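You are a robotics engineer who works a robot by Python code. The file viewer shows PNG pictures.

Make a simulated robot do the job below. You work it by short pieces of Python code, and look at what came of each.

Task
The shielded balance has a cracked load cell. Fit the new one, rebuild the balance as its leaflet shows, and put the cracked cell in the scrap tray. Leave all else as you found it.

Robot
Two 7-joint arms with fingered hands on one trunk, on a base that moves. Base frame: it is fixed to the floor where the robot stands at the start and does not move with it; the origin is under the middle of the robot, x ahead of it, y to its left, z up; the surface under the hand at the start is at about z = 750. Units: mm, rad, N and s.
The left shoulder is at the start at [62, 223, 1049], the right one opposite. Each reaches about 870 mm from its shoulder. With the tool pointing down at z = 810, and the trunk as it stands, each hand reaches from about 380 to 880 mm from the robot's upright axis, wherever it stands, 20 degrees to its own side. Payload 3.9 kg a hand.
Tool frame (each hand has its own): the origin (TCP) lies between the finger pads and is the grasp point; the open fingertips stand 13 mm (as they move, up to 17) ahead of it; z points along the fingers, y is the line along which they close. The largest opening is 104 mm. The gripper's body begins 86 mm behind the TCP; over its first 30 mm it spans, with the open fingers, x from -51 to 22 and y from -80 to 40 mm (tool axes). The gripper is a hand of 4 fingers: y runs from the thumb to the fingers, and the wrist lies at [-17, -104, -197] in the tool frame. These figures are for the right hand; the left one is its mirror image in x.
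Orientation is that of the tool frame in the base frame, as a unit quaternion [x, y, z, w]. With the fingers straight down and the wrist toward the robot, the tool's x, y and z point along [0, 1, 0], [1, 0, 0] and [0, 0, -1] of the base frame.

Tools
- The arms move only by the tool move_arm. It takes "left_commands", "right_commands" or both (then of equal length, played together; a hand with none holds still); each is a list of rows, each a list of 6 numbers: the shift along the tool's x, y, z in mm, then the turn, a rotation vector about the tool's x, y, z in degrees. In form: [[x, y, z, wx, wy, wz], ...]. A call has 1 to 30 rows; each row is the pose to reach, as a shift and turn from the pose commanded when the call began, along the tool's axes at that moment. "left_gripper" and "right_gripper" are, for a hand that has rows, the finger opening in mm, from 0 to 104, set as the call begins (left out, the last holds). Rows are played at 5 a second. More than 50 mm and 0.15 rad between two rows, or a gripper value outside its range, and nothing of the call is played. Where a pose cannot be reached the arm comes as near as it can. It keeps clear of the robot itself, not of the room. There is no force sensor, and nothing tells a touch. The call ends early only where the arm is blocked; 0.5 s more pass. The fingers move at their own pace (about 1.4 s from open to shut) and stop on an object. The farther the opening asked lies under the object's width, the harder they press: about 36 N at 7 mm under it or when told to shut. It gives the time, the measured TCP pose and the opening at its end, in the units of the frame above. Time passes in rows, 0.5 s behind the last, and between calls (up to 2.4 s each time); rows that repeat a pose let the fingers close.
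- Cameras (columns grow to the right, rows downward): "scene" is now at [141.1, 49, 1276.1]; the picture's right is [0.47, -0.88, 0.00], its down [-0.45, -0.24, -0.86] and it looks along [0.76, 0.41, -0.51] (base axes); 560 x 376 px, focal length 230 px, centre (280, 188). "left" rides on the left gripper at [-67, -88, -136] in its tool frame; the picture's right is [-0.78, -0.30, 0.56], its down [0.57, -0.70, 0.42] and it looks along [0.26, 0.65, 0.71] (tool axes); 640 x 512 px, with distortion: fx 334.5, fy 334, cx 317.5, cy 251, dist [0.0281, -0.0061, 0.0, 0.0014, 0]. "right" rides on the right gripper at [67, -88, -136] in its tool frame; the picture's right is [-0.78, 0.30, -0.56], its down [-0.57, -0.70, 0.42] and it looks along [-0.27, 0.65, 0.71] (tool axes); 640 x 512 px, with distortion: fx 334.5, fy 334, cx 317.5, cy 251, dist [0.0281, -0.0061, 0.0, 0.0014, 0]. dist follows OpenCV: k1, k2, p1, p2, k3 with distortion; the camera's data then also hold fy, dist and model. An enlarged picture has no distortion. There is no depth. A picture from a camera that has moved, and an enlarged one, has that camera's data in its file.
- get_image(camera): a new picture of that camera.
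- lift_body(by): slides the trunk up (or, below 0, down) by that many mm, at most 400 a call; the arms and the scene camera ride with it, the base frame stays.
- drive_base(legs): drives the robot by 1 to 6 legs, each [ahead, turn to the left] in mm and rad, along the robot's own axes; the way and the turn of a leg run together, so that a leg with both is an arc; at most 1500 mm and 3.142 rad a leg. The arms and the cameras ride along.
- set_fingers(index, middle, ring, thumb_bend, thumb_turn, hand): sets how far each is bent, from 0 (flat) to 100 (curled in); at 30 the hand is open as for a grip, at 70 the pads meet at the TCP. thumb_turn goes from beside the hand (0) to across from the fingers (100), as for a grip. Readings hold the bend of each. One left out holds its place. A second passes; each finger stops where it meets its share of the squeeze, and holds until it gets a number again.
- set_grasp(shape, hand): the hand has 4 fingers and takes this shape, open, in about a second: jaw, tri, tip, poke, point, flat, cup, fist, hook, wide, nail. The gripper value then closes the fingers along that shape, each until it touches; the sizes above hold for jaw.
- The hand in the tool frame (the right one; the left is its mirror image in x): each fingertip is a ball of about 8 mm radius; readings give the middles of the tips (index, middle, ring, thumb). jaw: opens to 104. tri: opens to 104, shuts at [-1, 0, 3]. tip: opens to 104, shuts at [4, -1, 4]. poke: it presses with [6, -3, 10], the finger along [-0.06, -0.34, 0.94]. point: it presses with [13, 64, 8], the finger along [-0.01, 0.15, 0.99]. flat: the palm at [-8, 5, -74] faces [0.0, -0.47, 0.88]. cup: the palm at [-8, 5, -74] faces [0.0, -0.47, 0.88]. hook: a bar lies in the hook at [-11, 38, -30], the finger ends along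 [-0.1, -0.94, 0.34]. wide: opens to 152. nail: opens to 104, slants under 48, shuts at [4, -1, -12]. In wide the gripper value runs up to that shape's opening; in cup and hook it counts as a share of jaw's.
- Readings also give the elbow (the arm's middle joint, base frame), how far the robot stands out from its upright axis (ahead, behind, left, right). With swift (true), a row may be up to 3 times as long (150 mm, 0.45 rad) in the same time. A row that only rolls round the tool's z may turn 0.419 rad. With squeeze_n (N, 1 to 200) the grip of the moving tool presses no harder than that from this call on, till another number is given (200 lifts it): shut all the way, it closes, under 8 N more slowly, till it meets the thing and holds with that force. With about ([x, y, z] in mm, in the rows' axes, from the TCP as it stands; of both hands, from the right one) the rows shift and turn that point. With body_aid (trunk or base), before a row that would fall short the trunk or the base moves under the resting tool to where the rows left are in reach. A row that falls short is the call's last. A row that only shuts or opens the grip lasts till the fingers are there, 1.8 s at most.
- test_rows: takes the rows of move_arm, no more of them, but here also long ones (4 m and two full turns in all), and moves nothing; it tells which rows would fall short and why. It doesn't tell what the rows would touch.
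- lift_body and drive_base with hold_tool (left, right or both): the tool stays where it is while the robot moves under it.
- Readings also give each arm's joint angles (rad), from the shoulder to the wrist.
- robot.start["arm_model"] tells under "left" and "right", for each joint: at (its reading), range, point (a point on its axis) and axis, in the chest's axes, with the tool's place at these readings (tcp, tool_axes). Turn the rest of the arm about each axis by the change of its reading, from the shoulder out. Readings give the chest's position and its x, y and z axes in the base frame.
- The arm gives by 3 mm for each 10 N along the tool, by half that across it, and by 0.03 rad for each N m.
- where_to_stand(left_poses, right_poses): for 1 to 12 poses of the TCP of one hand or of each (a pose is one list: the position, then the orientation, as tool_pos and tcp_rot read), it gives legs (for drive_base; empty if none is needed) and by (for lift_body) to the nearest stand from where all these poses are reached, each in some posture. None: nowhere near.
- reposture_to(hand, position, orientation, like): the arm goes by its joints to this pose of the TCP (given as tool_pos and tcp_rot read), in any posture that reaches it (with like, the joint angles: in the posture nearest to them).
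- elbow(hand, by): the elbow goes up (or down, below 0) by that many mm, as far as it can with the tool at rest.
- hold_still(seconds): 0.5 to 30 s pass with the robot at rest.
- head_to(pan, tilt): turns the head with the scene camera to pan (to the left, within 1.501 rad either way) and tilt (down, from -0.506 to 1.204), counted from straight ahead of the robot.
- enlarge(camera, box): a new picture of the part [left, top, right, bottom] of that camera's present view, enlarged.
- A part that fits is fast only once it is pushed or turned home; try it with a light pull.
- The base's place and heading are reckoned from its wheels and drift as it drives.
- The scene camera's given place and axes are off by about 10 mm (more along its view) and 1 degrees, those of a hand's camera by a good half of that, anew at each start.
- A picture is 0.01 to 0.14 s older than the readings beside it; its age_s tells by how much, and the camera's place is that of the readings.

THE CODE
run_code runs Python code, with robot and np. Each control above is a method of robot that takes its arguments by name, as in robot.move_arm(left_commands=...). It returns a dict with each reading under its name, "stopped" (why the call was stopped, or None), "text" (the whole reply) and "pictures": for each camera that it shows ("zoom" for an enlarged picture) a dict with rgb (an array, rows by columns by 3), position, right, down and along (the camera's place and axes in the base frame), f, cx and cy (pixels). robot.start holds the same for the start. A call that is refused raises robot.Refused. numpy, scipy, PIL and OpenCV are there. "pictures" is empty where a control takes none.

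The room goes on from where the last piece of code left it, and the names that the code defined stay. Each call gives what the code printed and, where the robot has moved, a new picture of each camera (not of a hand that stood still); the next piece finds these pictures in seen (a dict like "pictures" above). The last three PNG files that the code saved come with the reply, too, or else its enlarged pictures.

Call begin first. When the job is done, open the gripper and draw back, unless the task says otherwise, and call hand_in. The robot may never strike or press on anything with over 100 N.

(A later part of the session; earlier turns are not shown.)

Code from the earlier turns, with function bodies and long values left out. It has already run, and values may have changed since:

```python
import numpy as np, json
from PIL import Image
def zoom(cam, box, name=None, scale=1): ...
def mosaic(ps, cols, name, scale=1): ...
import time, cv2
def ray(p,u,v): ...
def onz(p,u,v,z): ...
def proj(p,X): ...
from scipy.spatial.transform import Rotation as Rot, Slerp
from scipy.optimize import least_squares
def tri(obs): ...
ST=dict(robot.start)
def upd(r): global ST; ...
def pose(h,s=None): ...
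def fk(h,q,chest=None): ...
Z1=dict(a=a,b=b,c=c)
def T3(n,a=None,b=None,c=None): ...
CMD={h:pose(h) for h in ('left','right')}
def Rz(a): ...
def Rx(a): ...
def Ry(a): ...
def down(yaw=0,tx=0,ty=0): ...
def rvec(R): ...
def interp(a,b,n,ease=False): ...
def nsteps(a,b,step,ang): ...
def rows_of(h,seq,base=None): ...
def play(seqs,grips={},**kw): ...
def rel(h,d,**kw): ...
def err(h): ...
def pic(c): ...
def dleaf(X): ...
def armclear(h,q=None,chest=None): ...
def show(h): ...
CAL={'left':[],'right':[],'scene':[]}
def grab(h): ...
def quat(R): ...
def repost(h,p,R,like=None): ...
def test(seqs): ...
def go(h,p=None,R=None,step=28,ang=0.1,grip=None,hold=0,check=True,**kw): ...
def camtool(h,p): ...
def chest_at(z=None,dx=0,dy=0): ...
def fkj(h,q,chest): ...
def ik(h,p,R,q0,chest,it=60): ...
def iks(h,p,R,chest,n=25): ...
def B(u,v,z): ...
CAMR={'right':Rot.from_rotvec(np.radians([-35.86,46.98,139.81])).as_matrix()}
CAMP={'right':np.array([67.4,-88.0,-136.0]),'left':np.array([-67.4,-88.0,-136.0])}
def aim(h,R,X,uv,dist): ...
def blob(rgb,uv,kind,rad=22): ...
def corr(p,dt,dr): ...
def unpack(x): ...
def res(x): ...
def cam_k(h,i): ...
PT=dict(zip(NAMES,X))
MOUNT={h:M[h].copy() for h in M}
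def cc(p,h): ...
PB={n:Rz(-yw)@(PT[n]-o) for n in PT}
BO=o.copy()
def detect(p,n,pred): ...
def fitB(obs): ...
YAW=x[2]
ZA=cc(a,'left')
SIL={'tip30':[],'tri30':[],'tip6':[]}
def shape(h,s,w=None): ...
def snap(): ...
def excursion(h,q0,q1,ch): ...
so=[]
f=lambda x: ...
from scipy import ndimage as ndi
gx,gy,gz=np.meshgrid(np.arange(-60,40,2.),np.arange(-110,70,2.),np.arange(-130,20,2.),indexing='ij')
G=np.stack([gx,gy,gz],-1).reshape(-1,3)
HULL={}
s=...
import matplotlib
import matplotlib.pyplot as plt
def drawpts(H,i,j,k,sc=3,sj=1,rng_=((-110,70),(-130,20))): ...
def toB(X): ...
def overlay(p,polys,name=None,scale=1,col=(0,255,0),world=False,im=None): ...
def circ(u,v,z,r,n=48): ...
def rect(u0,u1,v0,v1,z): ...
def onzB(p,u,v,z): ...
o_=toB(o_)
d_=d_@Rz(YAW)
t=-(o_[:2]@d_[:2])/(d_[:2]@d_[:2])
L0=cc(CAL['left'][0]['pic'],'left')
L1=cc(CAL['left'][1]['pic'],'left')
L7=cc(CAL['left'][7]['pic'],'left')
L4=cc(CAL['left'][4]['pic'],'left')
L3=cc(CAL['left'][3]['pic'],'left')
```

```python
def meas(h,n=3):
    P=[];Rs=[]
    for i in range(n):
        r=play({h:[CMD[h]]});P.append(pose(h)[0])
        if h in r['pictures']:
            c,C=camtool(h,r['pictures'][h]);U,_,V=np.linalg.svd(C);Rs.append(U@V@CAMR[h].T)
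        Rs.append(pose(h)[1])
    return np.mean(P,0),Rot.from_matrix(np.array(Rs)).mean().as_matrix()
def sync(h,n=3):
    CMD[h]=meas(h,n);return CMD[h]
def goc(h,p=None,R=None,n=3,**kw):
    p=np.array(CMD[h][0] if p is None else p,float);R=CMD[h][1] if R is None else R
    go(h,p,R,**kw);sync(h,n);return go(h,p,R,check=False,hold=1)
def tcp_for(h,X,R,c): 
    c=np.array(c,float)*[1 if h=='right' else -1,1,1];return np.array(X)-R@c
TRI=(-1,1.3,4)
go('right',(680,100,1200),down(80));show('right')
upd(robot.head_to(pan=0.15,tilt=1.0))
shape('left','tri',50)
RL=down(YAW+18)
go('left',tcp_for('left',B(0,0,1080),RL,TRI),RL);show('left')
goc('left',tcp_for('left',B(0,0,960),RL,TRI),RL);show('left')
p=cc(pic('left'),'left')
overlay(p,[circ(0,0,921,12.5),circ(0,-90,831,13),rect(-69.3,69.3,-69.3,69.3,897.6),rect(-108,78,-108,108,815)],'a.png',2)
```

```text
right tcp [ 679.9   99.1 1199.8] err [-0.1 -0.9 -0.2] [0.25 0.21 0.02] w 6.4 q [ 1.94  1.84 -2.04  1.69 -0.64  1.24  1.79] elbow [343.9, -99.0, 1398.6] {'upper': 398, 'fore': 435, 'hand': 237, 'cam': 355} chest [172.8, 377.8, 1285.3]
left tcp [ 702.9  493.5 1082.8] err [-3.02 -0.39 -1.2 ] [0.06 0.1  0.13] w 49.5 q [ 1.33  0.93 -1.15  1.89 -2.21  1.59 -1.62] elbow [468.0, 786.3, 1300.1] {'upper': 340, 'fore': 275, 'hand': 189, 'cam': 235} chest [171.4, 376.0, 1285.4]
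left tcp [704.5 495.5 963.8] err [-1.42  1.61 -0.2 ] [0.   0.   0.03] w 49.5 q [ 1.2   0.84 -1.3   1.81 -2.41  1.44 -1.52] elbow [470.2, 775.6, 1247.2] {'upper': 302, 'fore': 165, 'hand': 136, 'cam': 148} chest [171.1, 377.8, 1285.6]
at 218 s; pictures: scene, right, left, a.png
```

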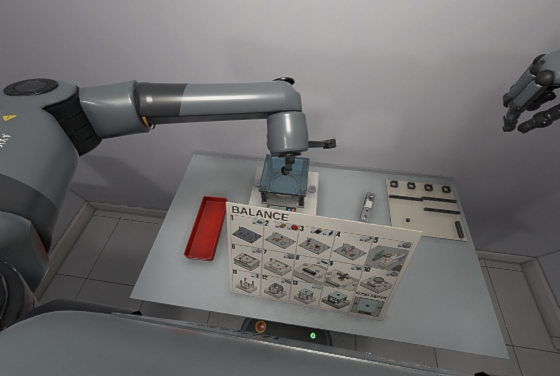

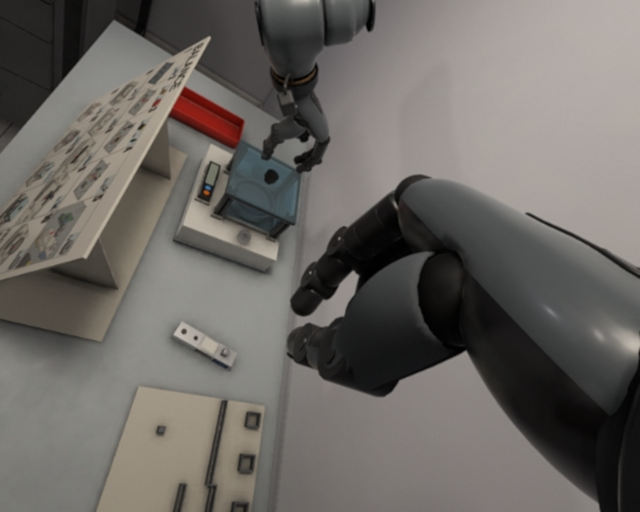

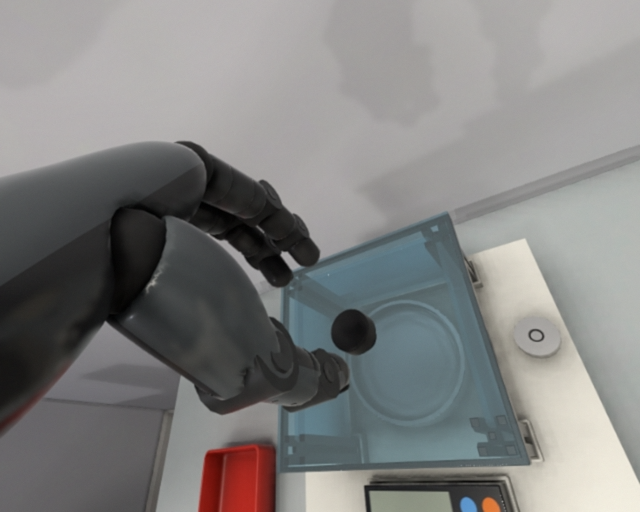

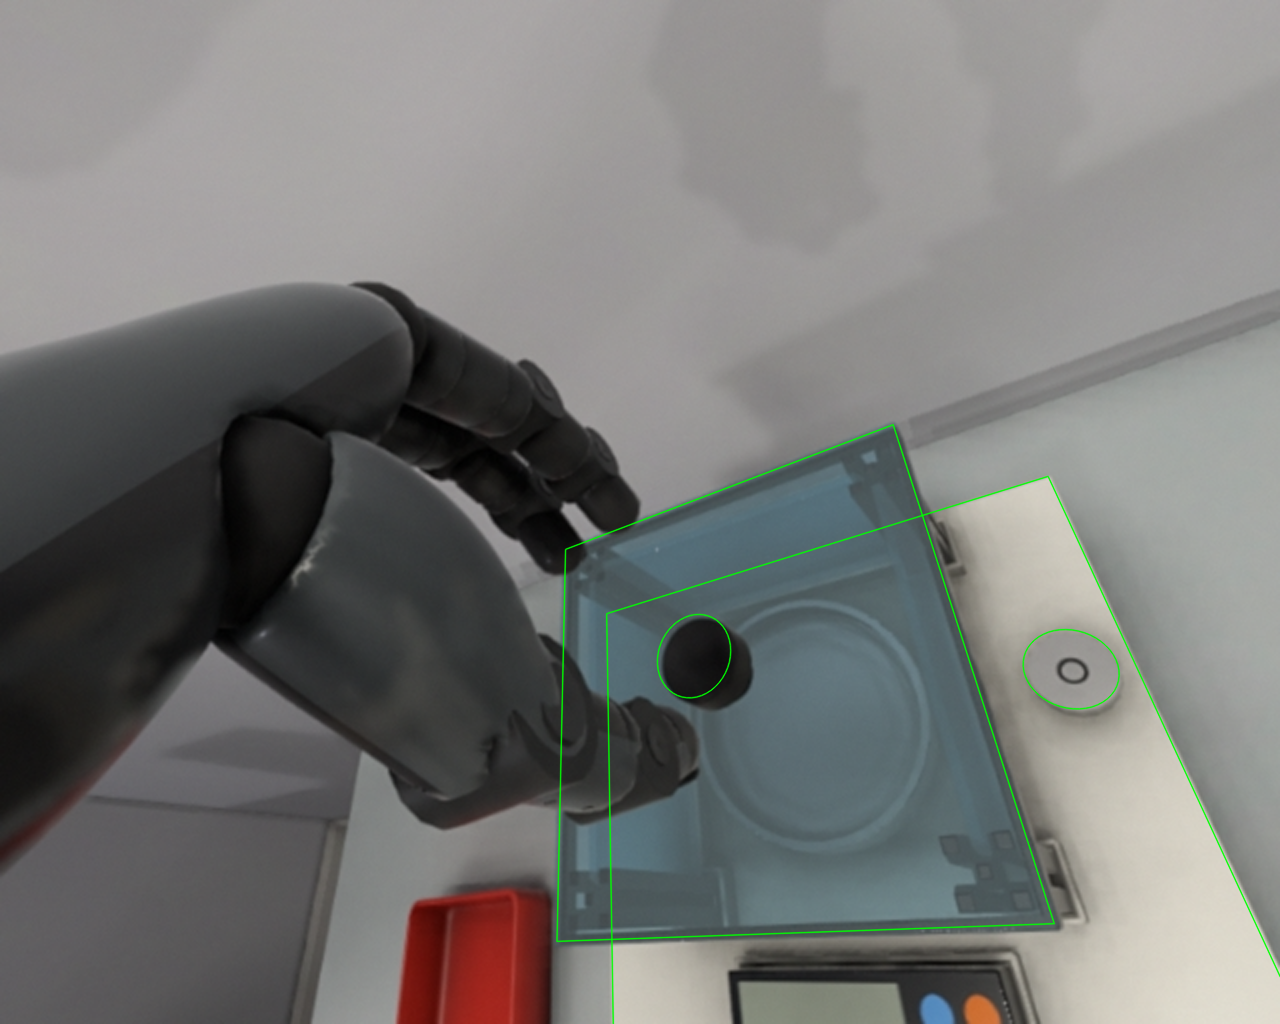

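```python
def tips(h): return ST[h+'_fingertips']
def obs(cam,X,half,name=None,scale=1):
    p=cc(pic(cam),cam);c=proj(p,X)[0];r=half*p['f']/np.linalg.norm(X-p['position'])
    W,H=p['rgb'].shape[1],p['rgb'].shape[0];rx=r*W/H
    c=np.clip(c,[min(rx,W/2),min(r,H/2)],[max(W-rx,W/2),max(H-r,H/2)])
    return cc(zoom(cam,[max(0,c[0]-rx),max(0,c[1]-r),min(W,c[0]+rx),min(H,c[1]+r)],name,scale),cam)
goc('left',tcp_for('left',B(0,0,913),RL,TRI),RL,step=12);show('left')
go('left',grip=0,hold=8,squeeze_n=20);show('left');print(tips('left'))
REC={'lid':dict(pose=meas('left',2),tips=tips('left'),img=pic('left'))}
a=obs('right',B(0,0,880),90)
rel('left',(0,0,12),step=3);show('left');print(tips('left'))
b=obs('right',B(0,0,880),90);mosaic([a,b],2,'a.png')
```

```text
left tcp [704.7 495.8 917.3] err [-1.22  1.91  0.3 ] [0.   0.   0.03] w 49.5 q [ 1.14  0.79 -1.35  1.74 -2.49  1.37 -1.49] elbow [472.1, 766.6, 1229.9] {'upper': 283, 'fore': 124, 'hand': 113, 'cam': 125} chest [171.0, 378.0, 1285.6]
left tcp [704.9 495.8 917.1] err [-1.02  1.91  0.1 ] [0.   0.   0.03] w 17.2 q [ 1.14  0.79 -1.35  1.74 -2.49  1.37 -1.49] elbow [471.5, 763.3, 1228.8] {'upper': 283, 'fore': 124, 'hand': 113, 'cam': 125} chest [171.2, 377.9, 1285.6]
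[[-7.8, 15.9, 3.5], [10.5, 13.5, 3.6], [29.0, -4.7, -65.4], [0.0, -17.6, 3.2]]
left tcp [704.1 493.5 929.4] err [-1.82 -0.39  0.4 ] [0.   0.   0.03] w 16.5 q [ 1.16  0.8  -1.34  1.76 -2.47  1.39 -1.49] elbow [470.7, 763.1, 1235.5] {'upper': 288, 'fore': 135, 'hand': 119, 'cam': 130} chest [171.1, 378.0, 1285.6]
[[-7.8, 15.9, 3.5], [10.5, 13.5, 3.6], [29.0, -4.7, -65.4], [0.0, -17.6, 3.2]]
at 226 s; pictures: scene, left, a.png
```

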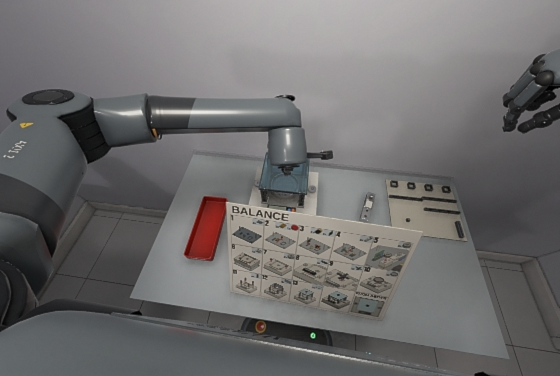

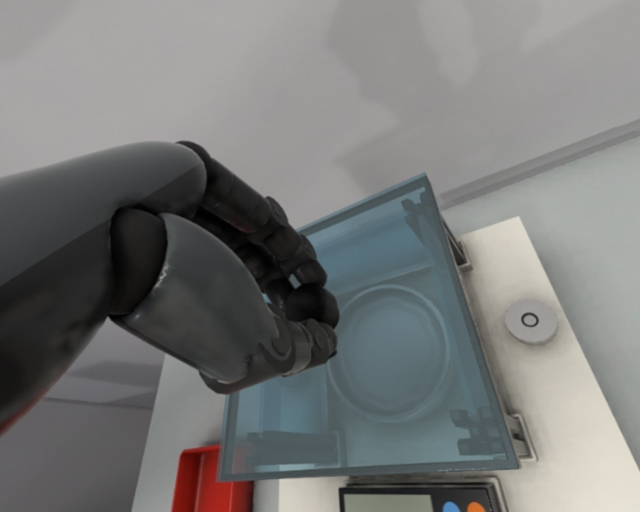

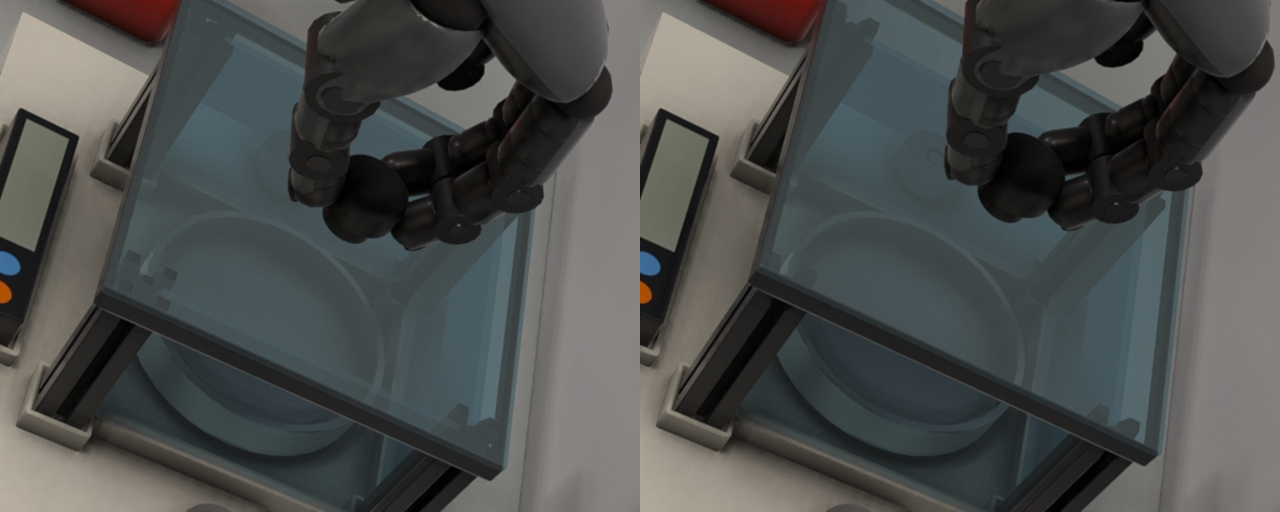

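```python
rel('left',(0,0,35),step=12)
d=Rz(YAW)@np.array([45,305,0]);rel('left',d,step=20);show('left')
goc('left',REC['lid']['pose'][0]+d+[0,0,-128],RL,step=15);show('left')
p=cc(pic('left'),'left')
a=obs('scene',B(45,305,770),130);b=obs('right',B(0,0,850),100);mosaic([a,b],2,'a.png',1.4)
```

```text
left tcp [715.5 799.6 965.2] err [-0.8  -2.42  1.2 ] [ 0.    0.   -0.13] w 15.5 q [ 1.02  1.51 -1.31  1.68 -2.1   0.79 -2.09] elbow [324.5, 885.6, 1312.9] {'upper': 394, 'fore': 257, 'hand': 249, 'cam': 206} chest [171.1, 378.2, 1285.6]
left tcp [714.3 805.6 789. ] err [-0.98  1.67 -0.1 ] [-0.1   0.06  0.03] w 15.5 q [ 0.81  1.16 -1.37  1.31 -2.41  0.56 -1.9 ] elbow [367.3, 853.3, 1218.8] {'upper': 351, 'fore': 217, 'hand': 217, 'cam': 210} chest [171.2, 378.2, 1285.6]
at 237 s; pictures: scene, left, a.png
```

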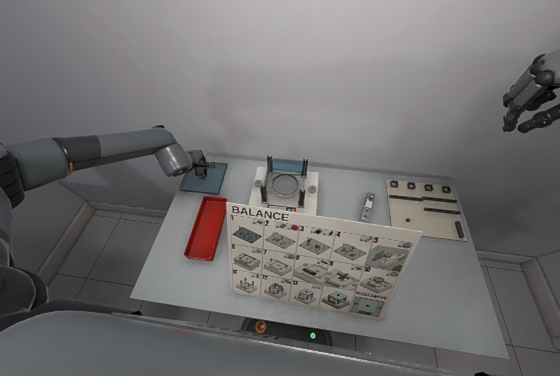

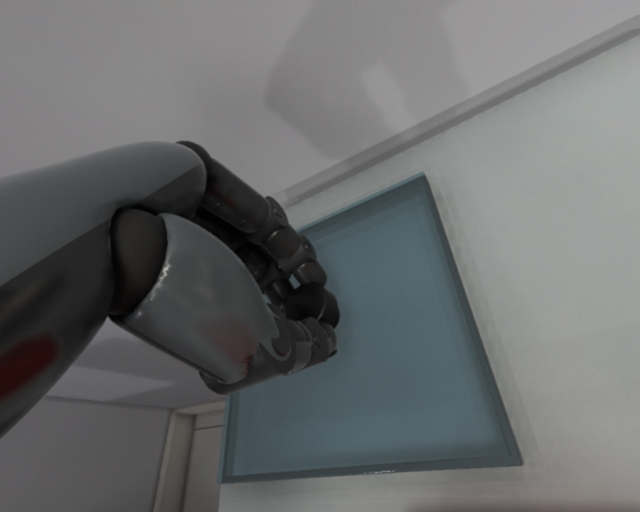

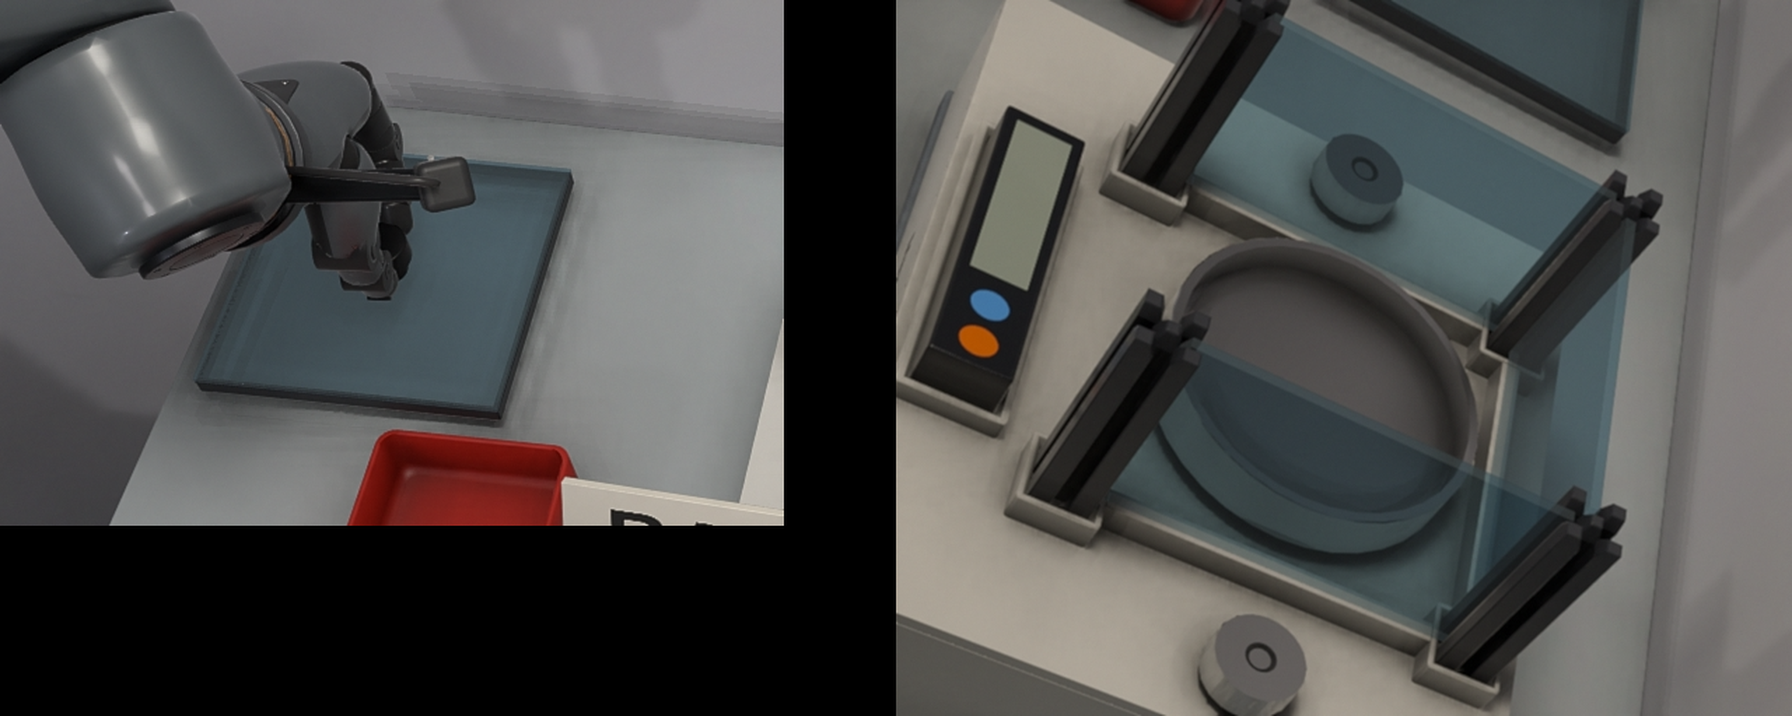

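```python
def corner(p,uv,w=5):
    g=cv2.cvtColor(p['rgb'],cv2.COLOR_RGB2GRAY);return cv2.cornerSubPix(g,np.array([[uv]],np.float32),(w,w),(-1,-1),(3,30,0.01))[0,0]
for i in range(7):
    r=rel('left',(0,0,-2),check=False);p=r['pictures']['left']
    f=fk('left',ST['left_joint angles'])[0]
    print(round(CMD['left'][0][2],1),err('left')[0],f-CMD['left'][0],corner(p,(424,173)),corner(p,(523,464)))
    if err('left')[0][2]>2: break
```

```text
Traceback (most recent call last):
  File "code33", line 5, in <module>
    r=rel('left',(0,0,-2),check=False);p=r['pictures']['left']
                                         ~~~~~~~~~~~~~^^^^^^^^
KeyError: 'left'
at 237 s; pictures: scene
```

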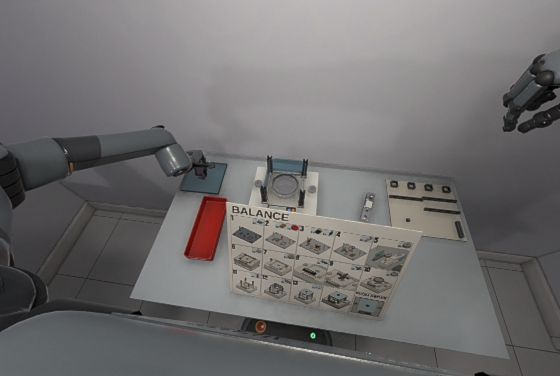

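```python
def meas(h,n=3):
    P=[];Rs=[]
    for i in range(n):
        r=play({h:[CMD[h]]});P.append(pose(h)[0])
        c,C=camtool(h,pic(h));U,_,V=np.linalg.svd(C);Rs.append(U@V@CAMR[h].T);P.append(c-Rs[-1]@CAMP[h])
    return np.mean(P,0),Rot.from_matrix(np.array(Rs)).mean().as_matrix()
for i in range(6):
    r=rel('left',(0,0,-2),check=False);p=pic('left')
    f=fk('left',ST['left_joint angles'])[0]
    print(round(CMD['left'][0][2],1),err('left')[0],f-CMD['left'][0],corner(p,(424,173)),corner(p,(523,464)), CMD['left'][1].T@(p['position']-pose('left')[0]))
    if err('left')[0][2]>2: break
```

```text
785.1 [-1.68  2.77 -1.  ] [-3.04  3.35 -0.21] [423.44 172.8 ] [523.67 464.29] [ -69.12  -89.56 -137.6 ]
783.1 [-0.88  1.57  0.1 ] [-1.76  2.62  0.29] [423.53 172.85] [523.53 464.43] [ -67.07  -88.74 -136.5 ]
781.1 [-0.68  3.17 -0.8 ] [-1.78  2.63  0.17] [423.39 172.31] [523.71 464.34] [ -67.84  -88.98 -138.2 ]
779.1 [-1.08  2.67 -0.4 ] [-1.1   1.91  0.51] [423.87 170.69] [523.51 465.64] [ -68.57  -88.11 -136.2 ]
777.1 [-0.28  2.07  2.  ] [-1.32  3.01  1.44] [423.52 169.49] [523.62 465.88] [ -67.83  -88.76 -135.5 ]
775.1 [-0.18  2.17  3.8 ] [-1.09  2.42  3.15] [423.64 169.5 ] [523.74 466.69] [ -67.7   -88.81 -135.5 ]
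at 240 s; pictures: scene, left
```

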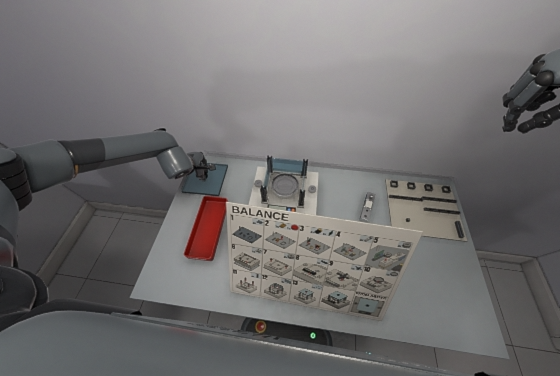

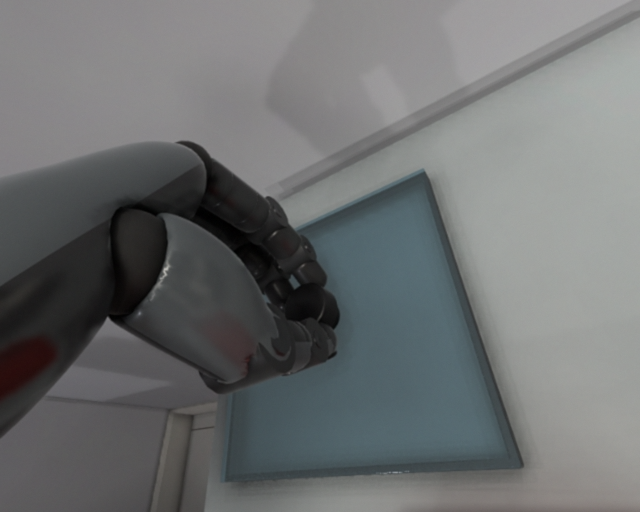

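```python
rel('left',(0,0,3),check=False)
go('left',grip=50,hold=6,check=False)
REC['lid_park']=dict(pose=meas('left',2),img=pic('left'))
rel('left',(0,0,40),step=10);rel('left',(0,0,180));
go('left',B(0,60,990),down(YAW+5,20));show('left')
a=obs('left',B(0,0,840),110,'a.png',2);ZB=a
```

```text
left tcp [697.  558.  990.7] err [-2.93  3.04  0.7 ] [ 0.24 -0.01  0.19] w 48.9 q [ 1.23  1.06 -1.29  1.66 -1.87  1.24 -2.13] elbow [439.2, 817.0, 1284.7] {'upper': 347, 'fore': 241, 'hand': 173, 'cam': 201} chest [172.5, 377.6, 1282.8]
at 249 s; pictures: scene, left, a.png
```

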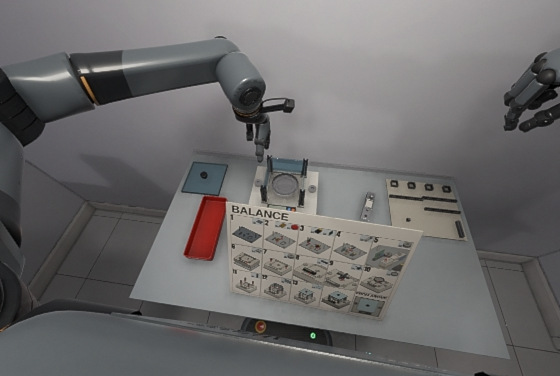

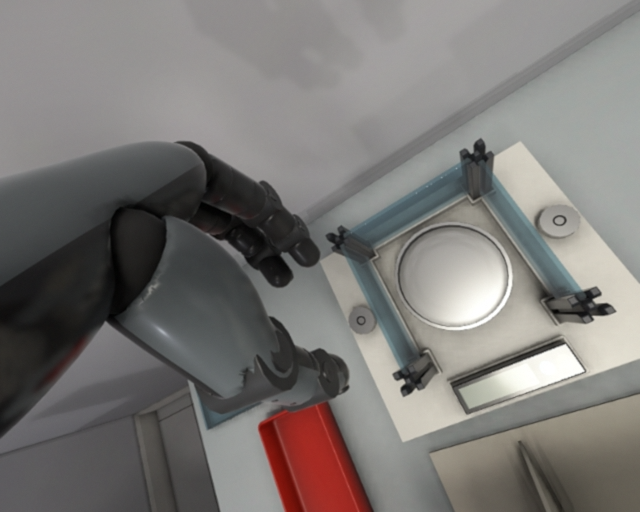

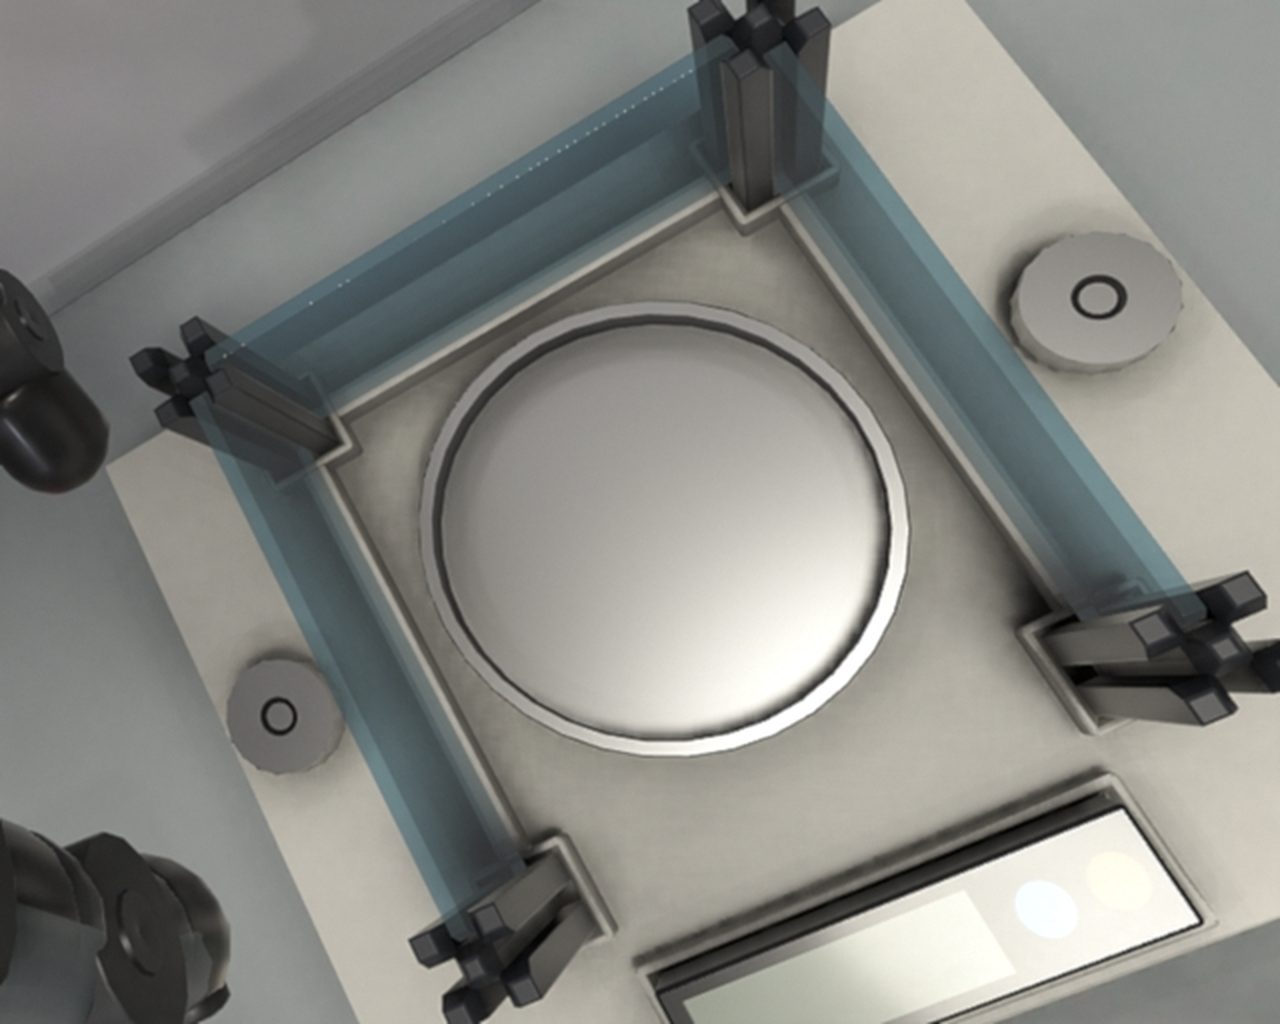

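```python
for n,v in dict(nutL=(0,90,830.5),nutR=(0,-90,830.5),hFL=(-108,108,815),hFR=(-108,-108,815),hBL=(78,108,815),hBR=(78,-108,815)).items(): PB[n]=np.array(v,float)
def refine(p,ob,sp=0.8,sr=2.0,px=0.5,verbose=True):
    f=lambda x:np.r_[np.ravel([proj(corr(p,x[:3],x[3:]*1e-3),B(*X))[0]-q for X,q in ob])/px,x[:3]/sp,x[3:]/sr]
    s=least_squares(f,np.zeros(6),loss='soft_l1')
    if verbose: print('refine',s.x,'res',np.abs(f(s.x)[:-6]*px).max().round(2))
    return corr(p,s.x[:3],s.x[3:]*1e-3)
ZB=refine(ZB,[(PB['nutL'],np.array([279.5,716.5])/2-.25),(PB['nutR'],np.array([1099.5,297])/2-.25),(PB['hBL'],np.array([105,466])/2-.25)])
ZC=obs('right',B(0,0,850),100)
ZC=refine(ZC,[(PB[n],detect(ZC,n,proj(ZC,B(*PB[n]))[0])) for n in('nutR','nutL','orange','blue')])
pl=[circ(0,0,845,45),circ(0,0,845,42),circ(0,0,828,45),circ(0,0,832,42),circ(0,-90,830.5,13),circ(0,-90,816,13)]+[rect(a-9,a+9,b-9,b+9,894) for a in(-56,56) for b in(-56,56)]+[rect(-50,50,54,58,888),rect(-50,50,-58,-54,888),rect(54,58,-50,50,888)]
mosaic([overlay(ZB,pl,scale=1.5),overlay(ZC,pl,scale=1.5)],2,'a.png')
```

```text
refine [ 0.04 -1.13 -1.16  0.56  1.3  -1.51] res 0.69
refine [ 0.21  0.13  0.32 -2.14 -0.61  0.12] res 0.74
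at 249 s; pictures: a.png
```

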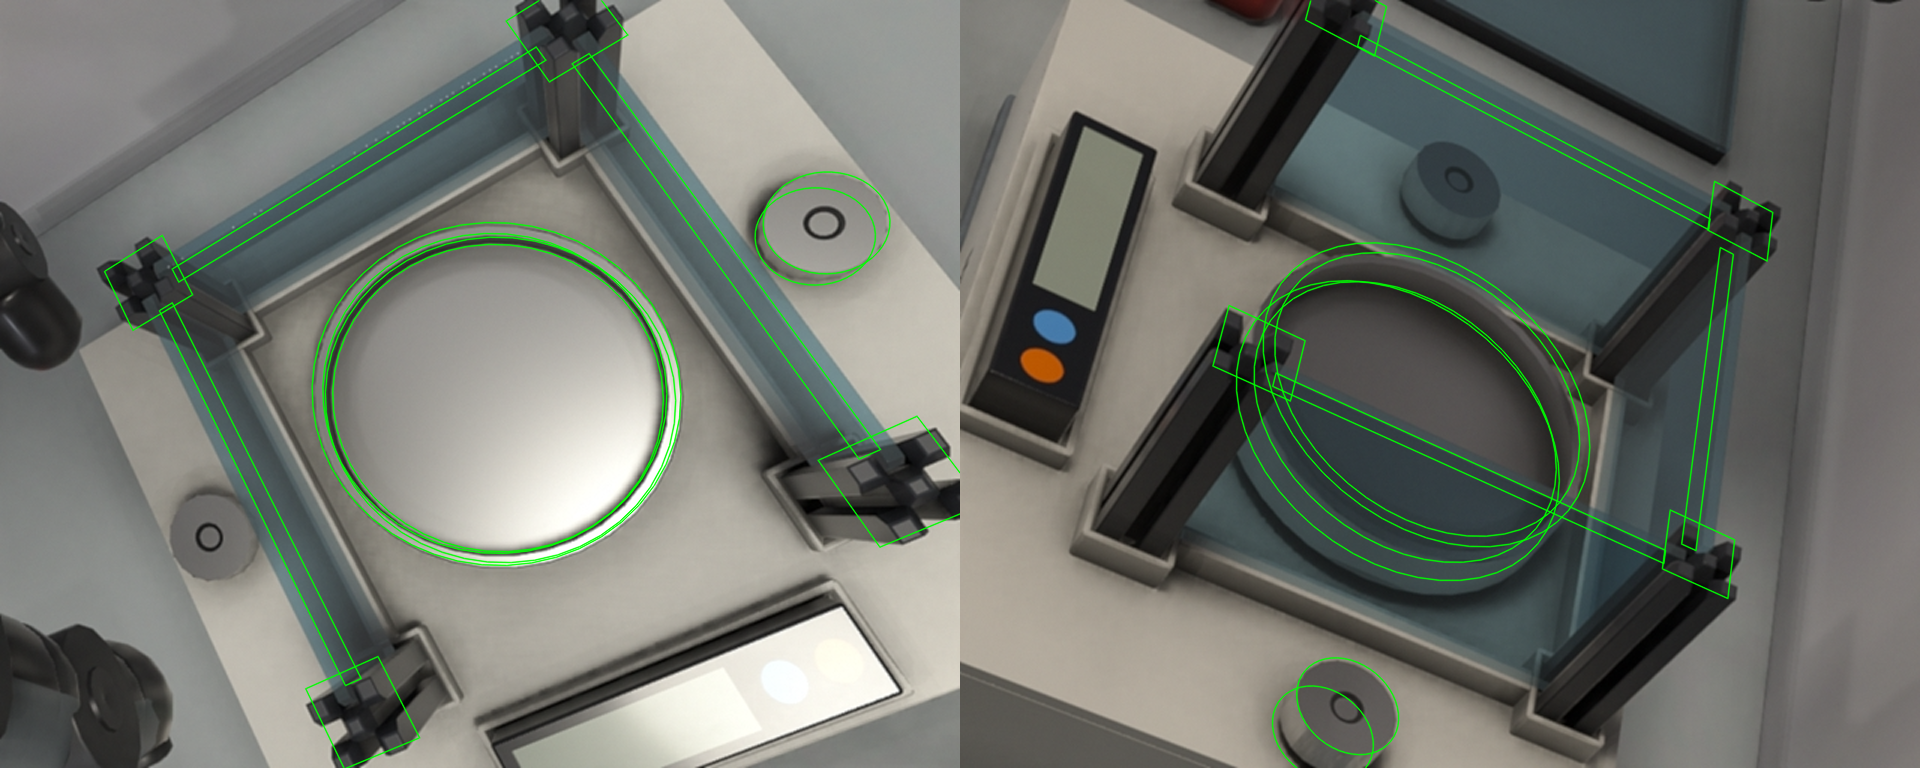

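```python
go('left',B(20,250,1080),down(YAW+15,5))
upd(robot.head_to(pan=0.0,tilt=0.15))
SIL['tip97']=[];SIL['tip38']=[];SIL['jaw40']=[]
def snap2():
    for s,w in (('tip',97),(None,38),('jaw',40)):
        if s: shape('right',s,w)
        else: go('right',grip=w,hold=5,check=False)
        sc=pic('scene');p,R=pose('right');c=proj(sc,p+R@np.array([-10,-15,-55]))[0]
        z=zoom('scene',[c[0]-90,c[1]-60,c[0]+90,c[1]+60])
        SIL[(s or 'tip')+str(w)].append(dict(pic=z,pose=pose('right'),tips=ST['right_fingertips']))
for p,yaw in (((660,380,1400),95),((660,380,1400),60),((620,380,1400),125),((600,300,1400),135)):
    try: go('right',p,down(yaw))
    except RuntimeError as e: print(yaw,str(e)[:150]); continue
    snap2()
print(SIL['tip97'][0]['tips'])
go('right',(620,300,1300),down(90))
repost('right',(640,330,1330),down(5),like=[2.03,1.4,-1.43,2.0,-1.48,1.4,-2.15]);show('right')
for p,yaw in (((690,370,1380),3),((690,370,1380),-25)):
    go('right',p,down(yaw));snap2()
def carve(k):
    keep=np.ones(len(G),bool)
    for s in SIL[k]:
        g=cv2.cvtColor(s['pic']['rgb'],cv2.COLOR_RGB2GRAY);e=cv2.Canny(cv2.GaussianBlur(g,(3,3),0),25,60)
        m=(g<95)|(cv2.dilate(e,np.ones((2,2)))>0)
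        rgb=s['pic']['rgb'].astype(int);blue=(rgb[...,1]-rgb[...,0])>2
        m=ndi.binary_closing(m|blue,iterations=3)|m|blue
        lab,n=ndi.label(~m);sz=ndi.sum(~m,lab,range(1,n+1))
        for j in range(n):
            if sz[j]<1200 and g[lab==j+1].mean()>190: m[lab==j+1]=True
        uv=proj(cc(s['pic'],'scene'),G@s['pose'][1].T+s['pose'][0]).round().astype(int)
        ins=(uv[:,0]>=0)&(uv[:,0]<560)&(uv[:,1]>=0)&(uv[:,1]<376)
        v=np.ones(len(G),bool);v[ins]=m[uv[ins,1],uv[ins,0]];keep&=v
    V=keep.reshape(gx.shape);surf=V&~ndi.binary_erosion(V);HULL[k]=G[surf.ravel()]
ks=['tip97','tip38','jaw40']
for k in ks: carve(k)
mosaic([drawpts(HULL[k],1,2,0) for k in ks]+[drawpts(HULL[k][HULL[k][:,2]>-62],1,0,2,rng_=((-110,70),(-60,40))) for k in ks],3,'a.png')
```

```text
[[12.0, 55.2, 3.9], [-10.2, -3.6, -46.5], [-29.9, -6.9, -53.2], [-0.6, -56.9, 2.5]]
right tcp [ 639.6  330.  1330.1] err [-0.4  0.   0.1] [ 0.25 -0.07  0.27] w 40.3 q [ 2.07  1.39 -1.36  1.97 -1.47  1.47 -2.08] elbow [438.7, -19.5, 1467.2] {'upper': 403, 'fore': 502, 'hand': 333, 'cam': 453} chest [172.9, 376.5, 1289.3]
at 324 s; pictures: scene, right, left, a.png
```

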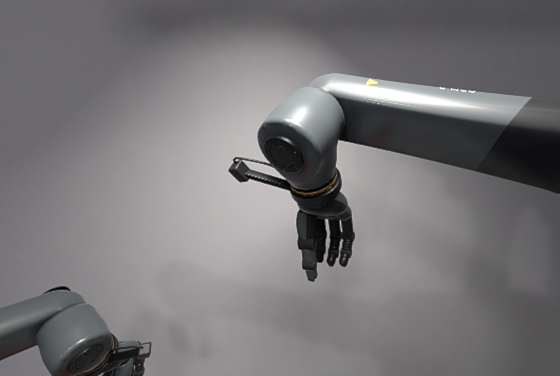

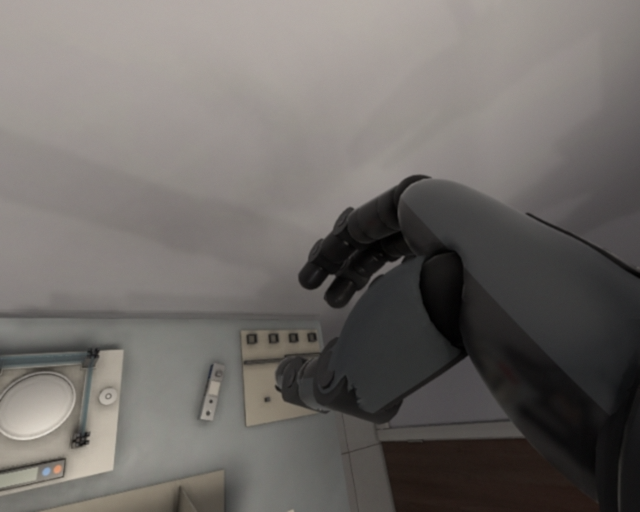

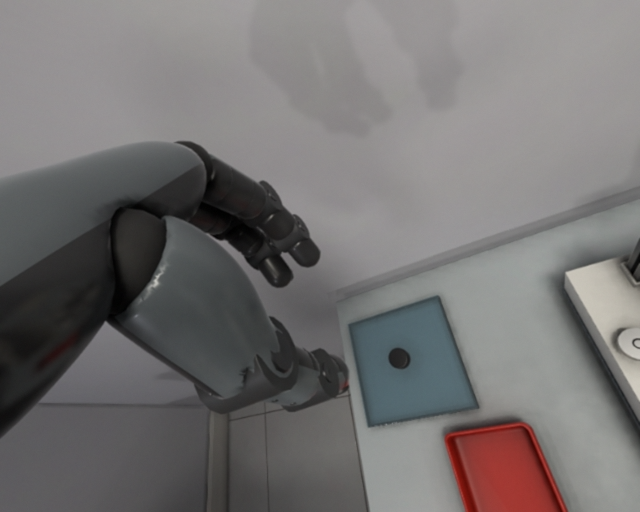

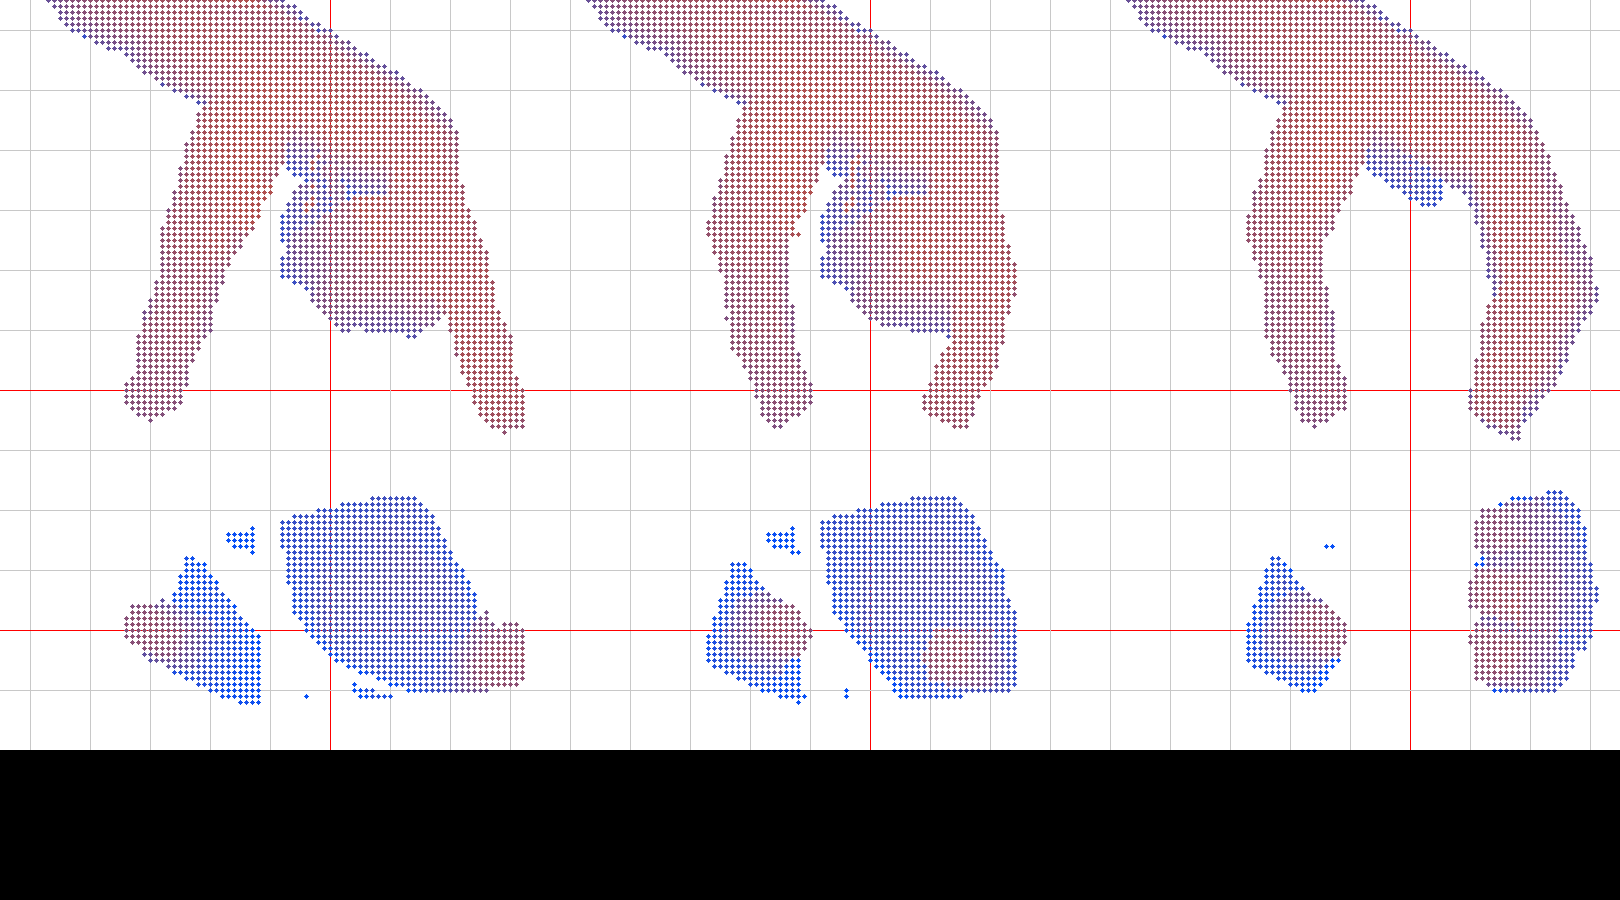

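```python
def boxes_shield():
    bx=[(a-9,a+9,b-9,b+9,815,894) for a in(-57.5,57.5) for b in(-57.5,57.5)]
    bx+=[(a-12,a+12,b-12,b+12,815,825) for a in(-57.5,57.5) for b in(-57.5,57.5)]
    bx+=[(-50,50,55.5,59.5,815,891),(-50,50,-59.5,-55.5,815,891),(55.5,59.5,-50,50,815,891)]
    bx+=[(-50,50,52,63,815,822),(-50,50,-63,-52,815,822),(52,63,-50,50,815,822),(-104,-76,-48,48,815,837)]
    return bx
def sdf(P,bx):
    b=np.array(bx,float);lo=b[:,0::2];hi=b[:,1::2]
    d=np.maximum(lo[None]-P[:,None],P[:,None]-hi[None])
    return np.linalg.norm(np.maximum(d,0),axis=2)+np.minimum(d.max(2),0)
def hullB(h,k,pB,RB):
    H=HULL[k]*[1 if h=='right' else -1,1,1];return H@RB.T+pB
SH=boxes_shield()
print('pan')
for yaw in (-55,-50,-47,-44,-41,-38,-35,-30):
    R=down(yaw);p=np.array([0,0,832.])-R@np.array([5.7,-0.8,3.2])
    P=hullB('right','tip97',p,R);d=sdf(P,SH);i=np.unravel_index(d.argmin(),d.shape)
    th=HULL['tip97'][:,1]<-25;ix=HULL['tip97'][:,1]>48
    print(yaw,d.min().round(1),HULL['tip97'][i[0]],'thumb',d[th].min().round(1),'index',d[ix].min().round(1),'rest',d[~th&~ix].min().round(1))
print('nut')
for k,c,rolls in (('tri30',(-1,1.3,4),(0,)),('tip38',(4.5,-.5,3.5),(0,10,20,30,-10))):
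  for roll in rolls:
    out=[]
    for yaw in range(-60,61,10):
        R=down(yaw,0,roll);p=np.array([0,-90,824.5])-R@np.array(c)
        P=hullB('right',k,p,R);out.append(int(round(sdf(P,SH).min())))
    print(k,roll,out,'low',P[:,2].min().round(1),(down(0,0,roll)@np.array([-17,-104,-197])).round())
```

```text
pan
-55 -0.9 [ 0. 64.  4.] thumb 2.0 index -0.9 rest 1.9
-50 0.6 [10. 64. 10.] thumb 1.2 index 0.6 rest 0.8
-47 -0.3 [ 8. 64. 12.] thumb 1.9 index -0.3 rest 0.2
-44 -0.3 [-44.  28. -36.] thumb 4.5 index 0.7 rest -0.3
-41 -0.9 [-44.  28. -36.] thumb 6.8 index -0.2 rest -0.9
-38 -1.9 [16. 64.  2.] thumb 9.0 index -1.9 rest -1.4
-35 -1.9 [16. 62.  0.] thumb 11.3 index -1.9 rest -1.7
-30 -2.0 [12. 62. -2.] thumb 12.7 index -2.0 rest -1.9
nut
tri30 0 [-2, -2, -2, -2, -1, 2, 6, 1, -2, -2, -3, -2, -2] low 816.5 [-104.  -17.  197.]
tip38 0 [-2, -2, -2, -2, 0, 7, 8, 4, 0, -2, -2, -3, -3] low 816.0 [-104.  -17.  197.]
tip38 10 [-2, -2, -1, 0, 7, 15, 14, 8, 5, -1, -2, -3, -3] low 815.0 [-104.  -51.  191.]
tip38 20 [-4, -3, 0, 7, 13, 18, 16, 11, 6, 2, -2, -3, -3] low 814.3 [-104.  -83.  179.]
tip38 30 [-6, -3, 4, 9, 14, 18, 16, 11, 6, 2, -1, -2, -3] low 813.6 [-104. -113.  162.]
tip38 -10 [-2, -2, -2, -2, -2, -2, -1, -2, -2, -2, -2, -3, -3] low 814.8 [-104.   17.  197.]
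at 324 s; pictures: none, as the robot has not moved
```

```python
from scipy.optimize import minimize
Hs=HULL['tip97'];Hs=Hs[Hs[:,2]>-100]
def panpose(x):
    yaw,roll,tx,ox,oy=x
    R=down(yaw,tx,roll);p=np.array([0,0,832.])-R@np.array([5.7,-0.8,3.2])+Rz(yaw)@np.array([oy,ox,0]);return p,R
def pancl(x):
    p,R=panpose(x);P=Hs@R.T+p
    d=sdf(P,SH[:4]+SH[8:11]).min()
    Q=P.copy();Q[:,2]=np.maximum(Q[:,2],0);Q=Q[Q[:,2]<900];Q[:,2]=860;d=min(d,sdf(Q,SH[:4]+SH[8:11]).min())
    return d
best=[]
for yaw in list(range(-60,-29,3))+list(range(33,60,3)):
    for roll in (-10,0,10,20):
        for ox in (-3,0,3,6):
            for oy in (-2,0):
                best.append((round(pancl((yaw,roll,0,ox,oy)),1),yaw,roll,ox,oy))
best.sort(reverse=True);print(best[:25]);print([b for b in best if b[3]==0][:10])
```

```text
[(np.float64(3.8), -42, -10, -3, -2), (np.float64(3.4), -45, -10, -3, -2), (np.float64(3.3), 36, -10, 6, -2), (np.float64(3.0), 36, 0, 6, 0), (np.float64(3.0), 33, 0, 6, -2), (np.float64(3.0), 33, -10, 6, -2), (np.float64(2.9), -45, -10, -3, 0), (np.float64(2.8), 36, 0, 6, -2), (np.float64(2.4), -42, -10, -3, 0), (np.float64(2.1), 36, -10, 6, 0), (np.float64(2.1), -39, -10, -3, -2), (np.float64(2.1), -45, -10, 0, 0), (np.float64(1.8), 39, 0, 6, 0), (np.float64(1.8), -42, -10, 0, -2), (np.float64(1.8), -51, 0, 6, 0), (np.float64(1.6), 42, 0, 3, 0), (np.float64(1.6), -48, 0, 3, 0), (np.float64(1.5), 36, 0, 3, 0), (np.float64(1.5), 36, -10, 3, 0), (np.float64(1.5), -45, -10, 0, -2), (np.float64(1.5), -48, -10, -3, 0), (np.float64(1.5), -54, 0, 3, 0), (np.float64(1.4), 42, -10, 3, 0), (np.float64(1.4), 33, 0, 3, -2), (np.float64(1.4), -45, 0, 0, -2)]
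[(np.float64(2.1), -45, -10, 0, 0), (np.float64(1.8), -42, -10, 0, -2), (np.float64(1.5), -45, -10, 0, -2), (np.float64(1.4), -45, 0, 0, -2), (np.float64(1.3), 42, -10, 0, 0), (np.float64(1.3), -48, -10, 0, 0), (np.float64(1.0), 39, 0, 0, 0), (np.float64(1.0), 39, -10, 0, 0), (np.float64(1.0), -51, 0, 0, 0), (np.float64(1.0), -51, -10, 0, 0)]
at 324 s; pictures: none, as the robot has not moved
```

```python
upd(robot.head_to(pan=0.15,tilt=1.0))
go('left',B(30,290,1010),down(YAW-20,0));show('left')
shape('right','tip',98);print(tips('right'))
pB,RB=panpose((-45,-7,0,0,-0.5));PANP=B(*pB);PANR=Rz(YAW)@RB
go('right',PANP+[0,-40,280],PANR);show('right')
go('right',PANP+[0,0,180],PANR);show('right')
goc('right',PANP+[0,0,85],PANR);show('right');print(tips('right'))
def tipsB(h,ps=None):
    p,R=ps or pose(h);return np.array([toB(p+R@np.array(t)) for t in tips(h)])
print(tipsB('right',meas('right')))
```

```text
Traceback (most recent call last):
  File "code40", line 3, in <module>
    go('left',B(30,290,1010),down(YAW-20,0));show('left')
    ~~^^^^^^^^^^^^^^^^^^^^^^^^^^^^^^^^^^^^^^
  File "code12", line 20, in go
    if not ok: raise RuntimeError(t)
               ^^^^^^^^^^^^^^^^^^^^^
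RuntimeError: left hand would fall short: row 6, 7 (row 6: joint 7 at its end (1 is at the shoulder); short by 11.0 mm and 0.087 rad; another posture of the arm reaches the last pose; with body_aid the robot looks for a place from which the rows are in reach)
left fingertips at the last pose, as now bent (base frame): [[732.0, 771.0, 1006.0], [737.0, 792.0, 1006.0], [702.0, 819.0, 1064.0], [669.0, 797.0, 1006.0]]
at 325 s; pictures: scene
```

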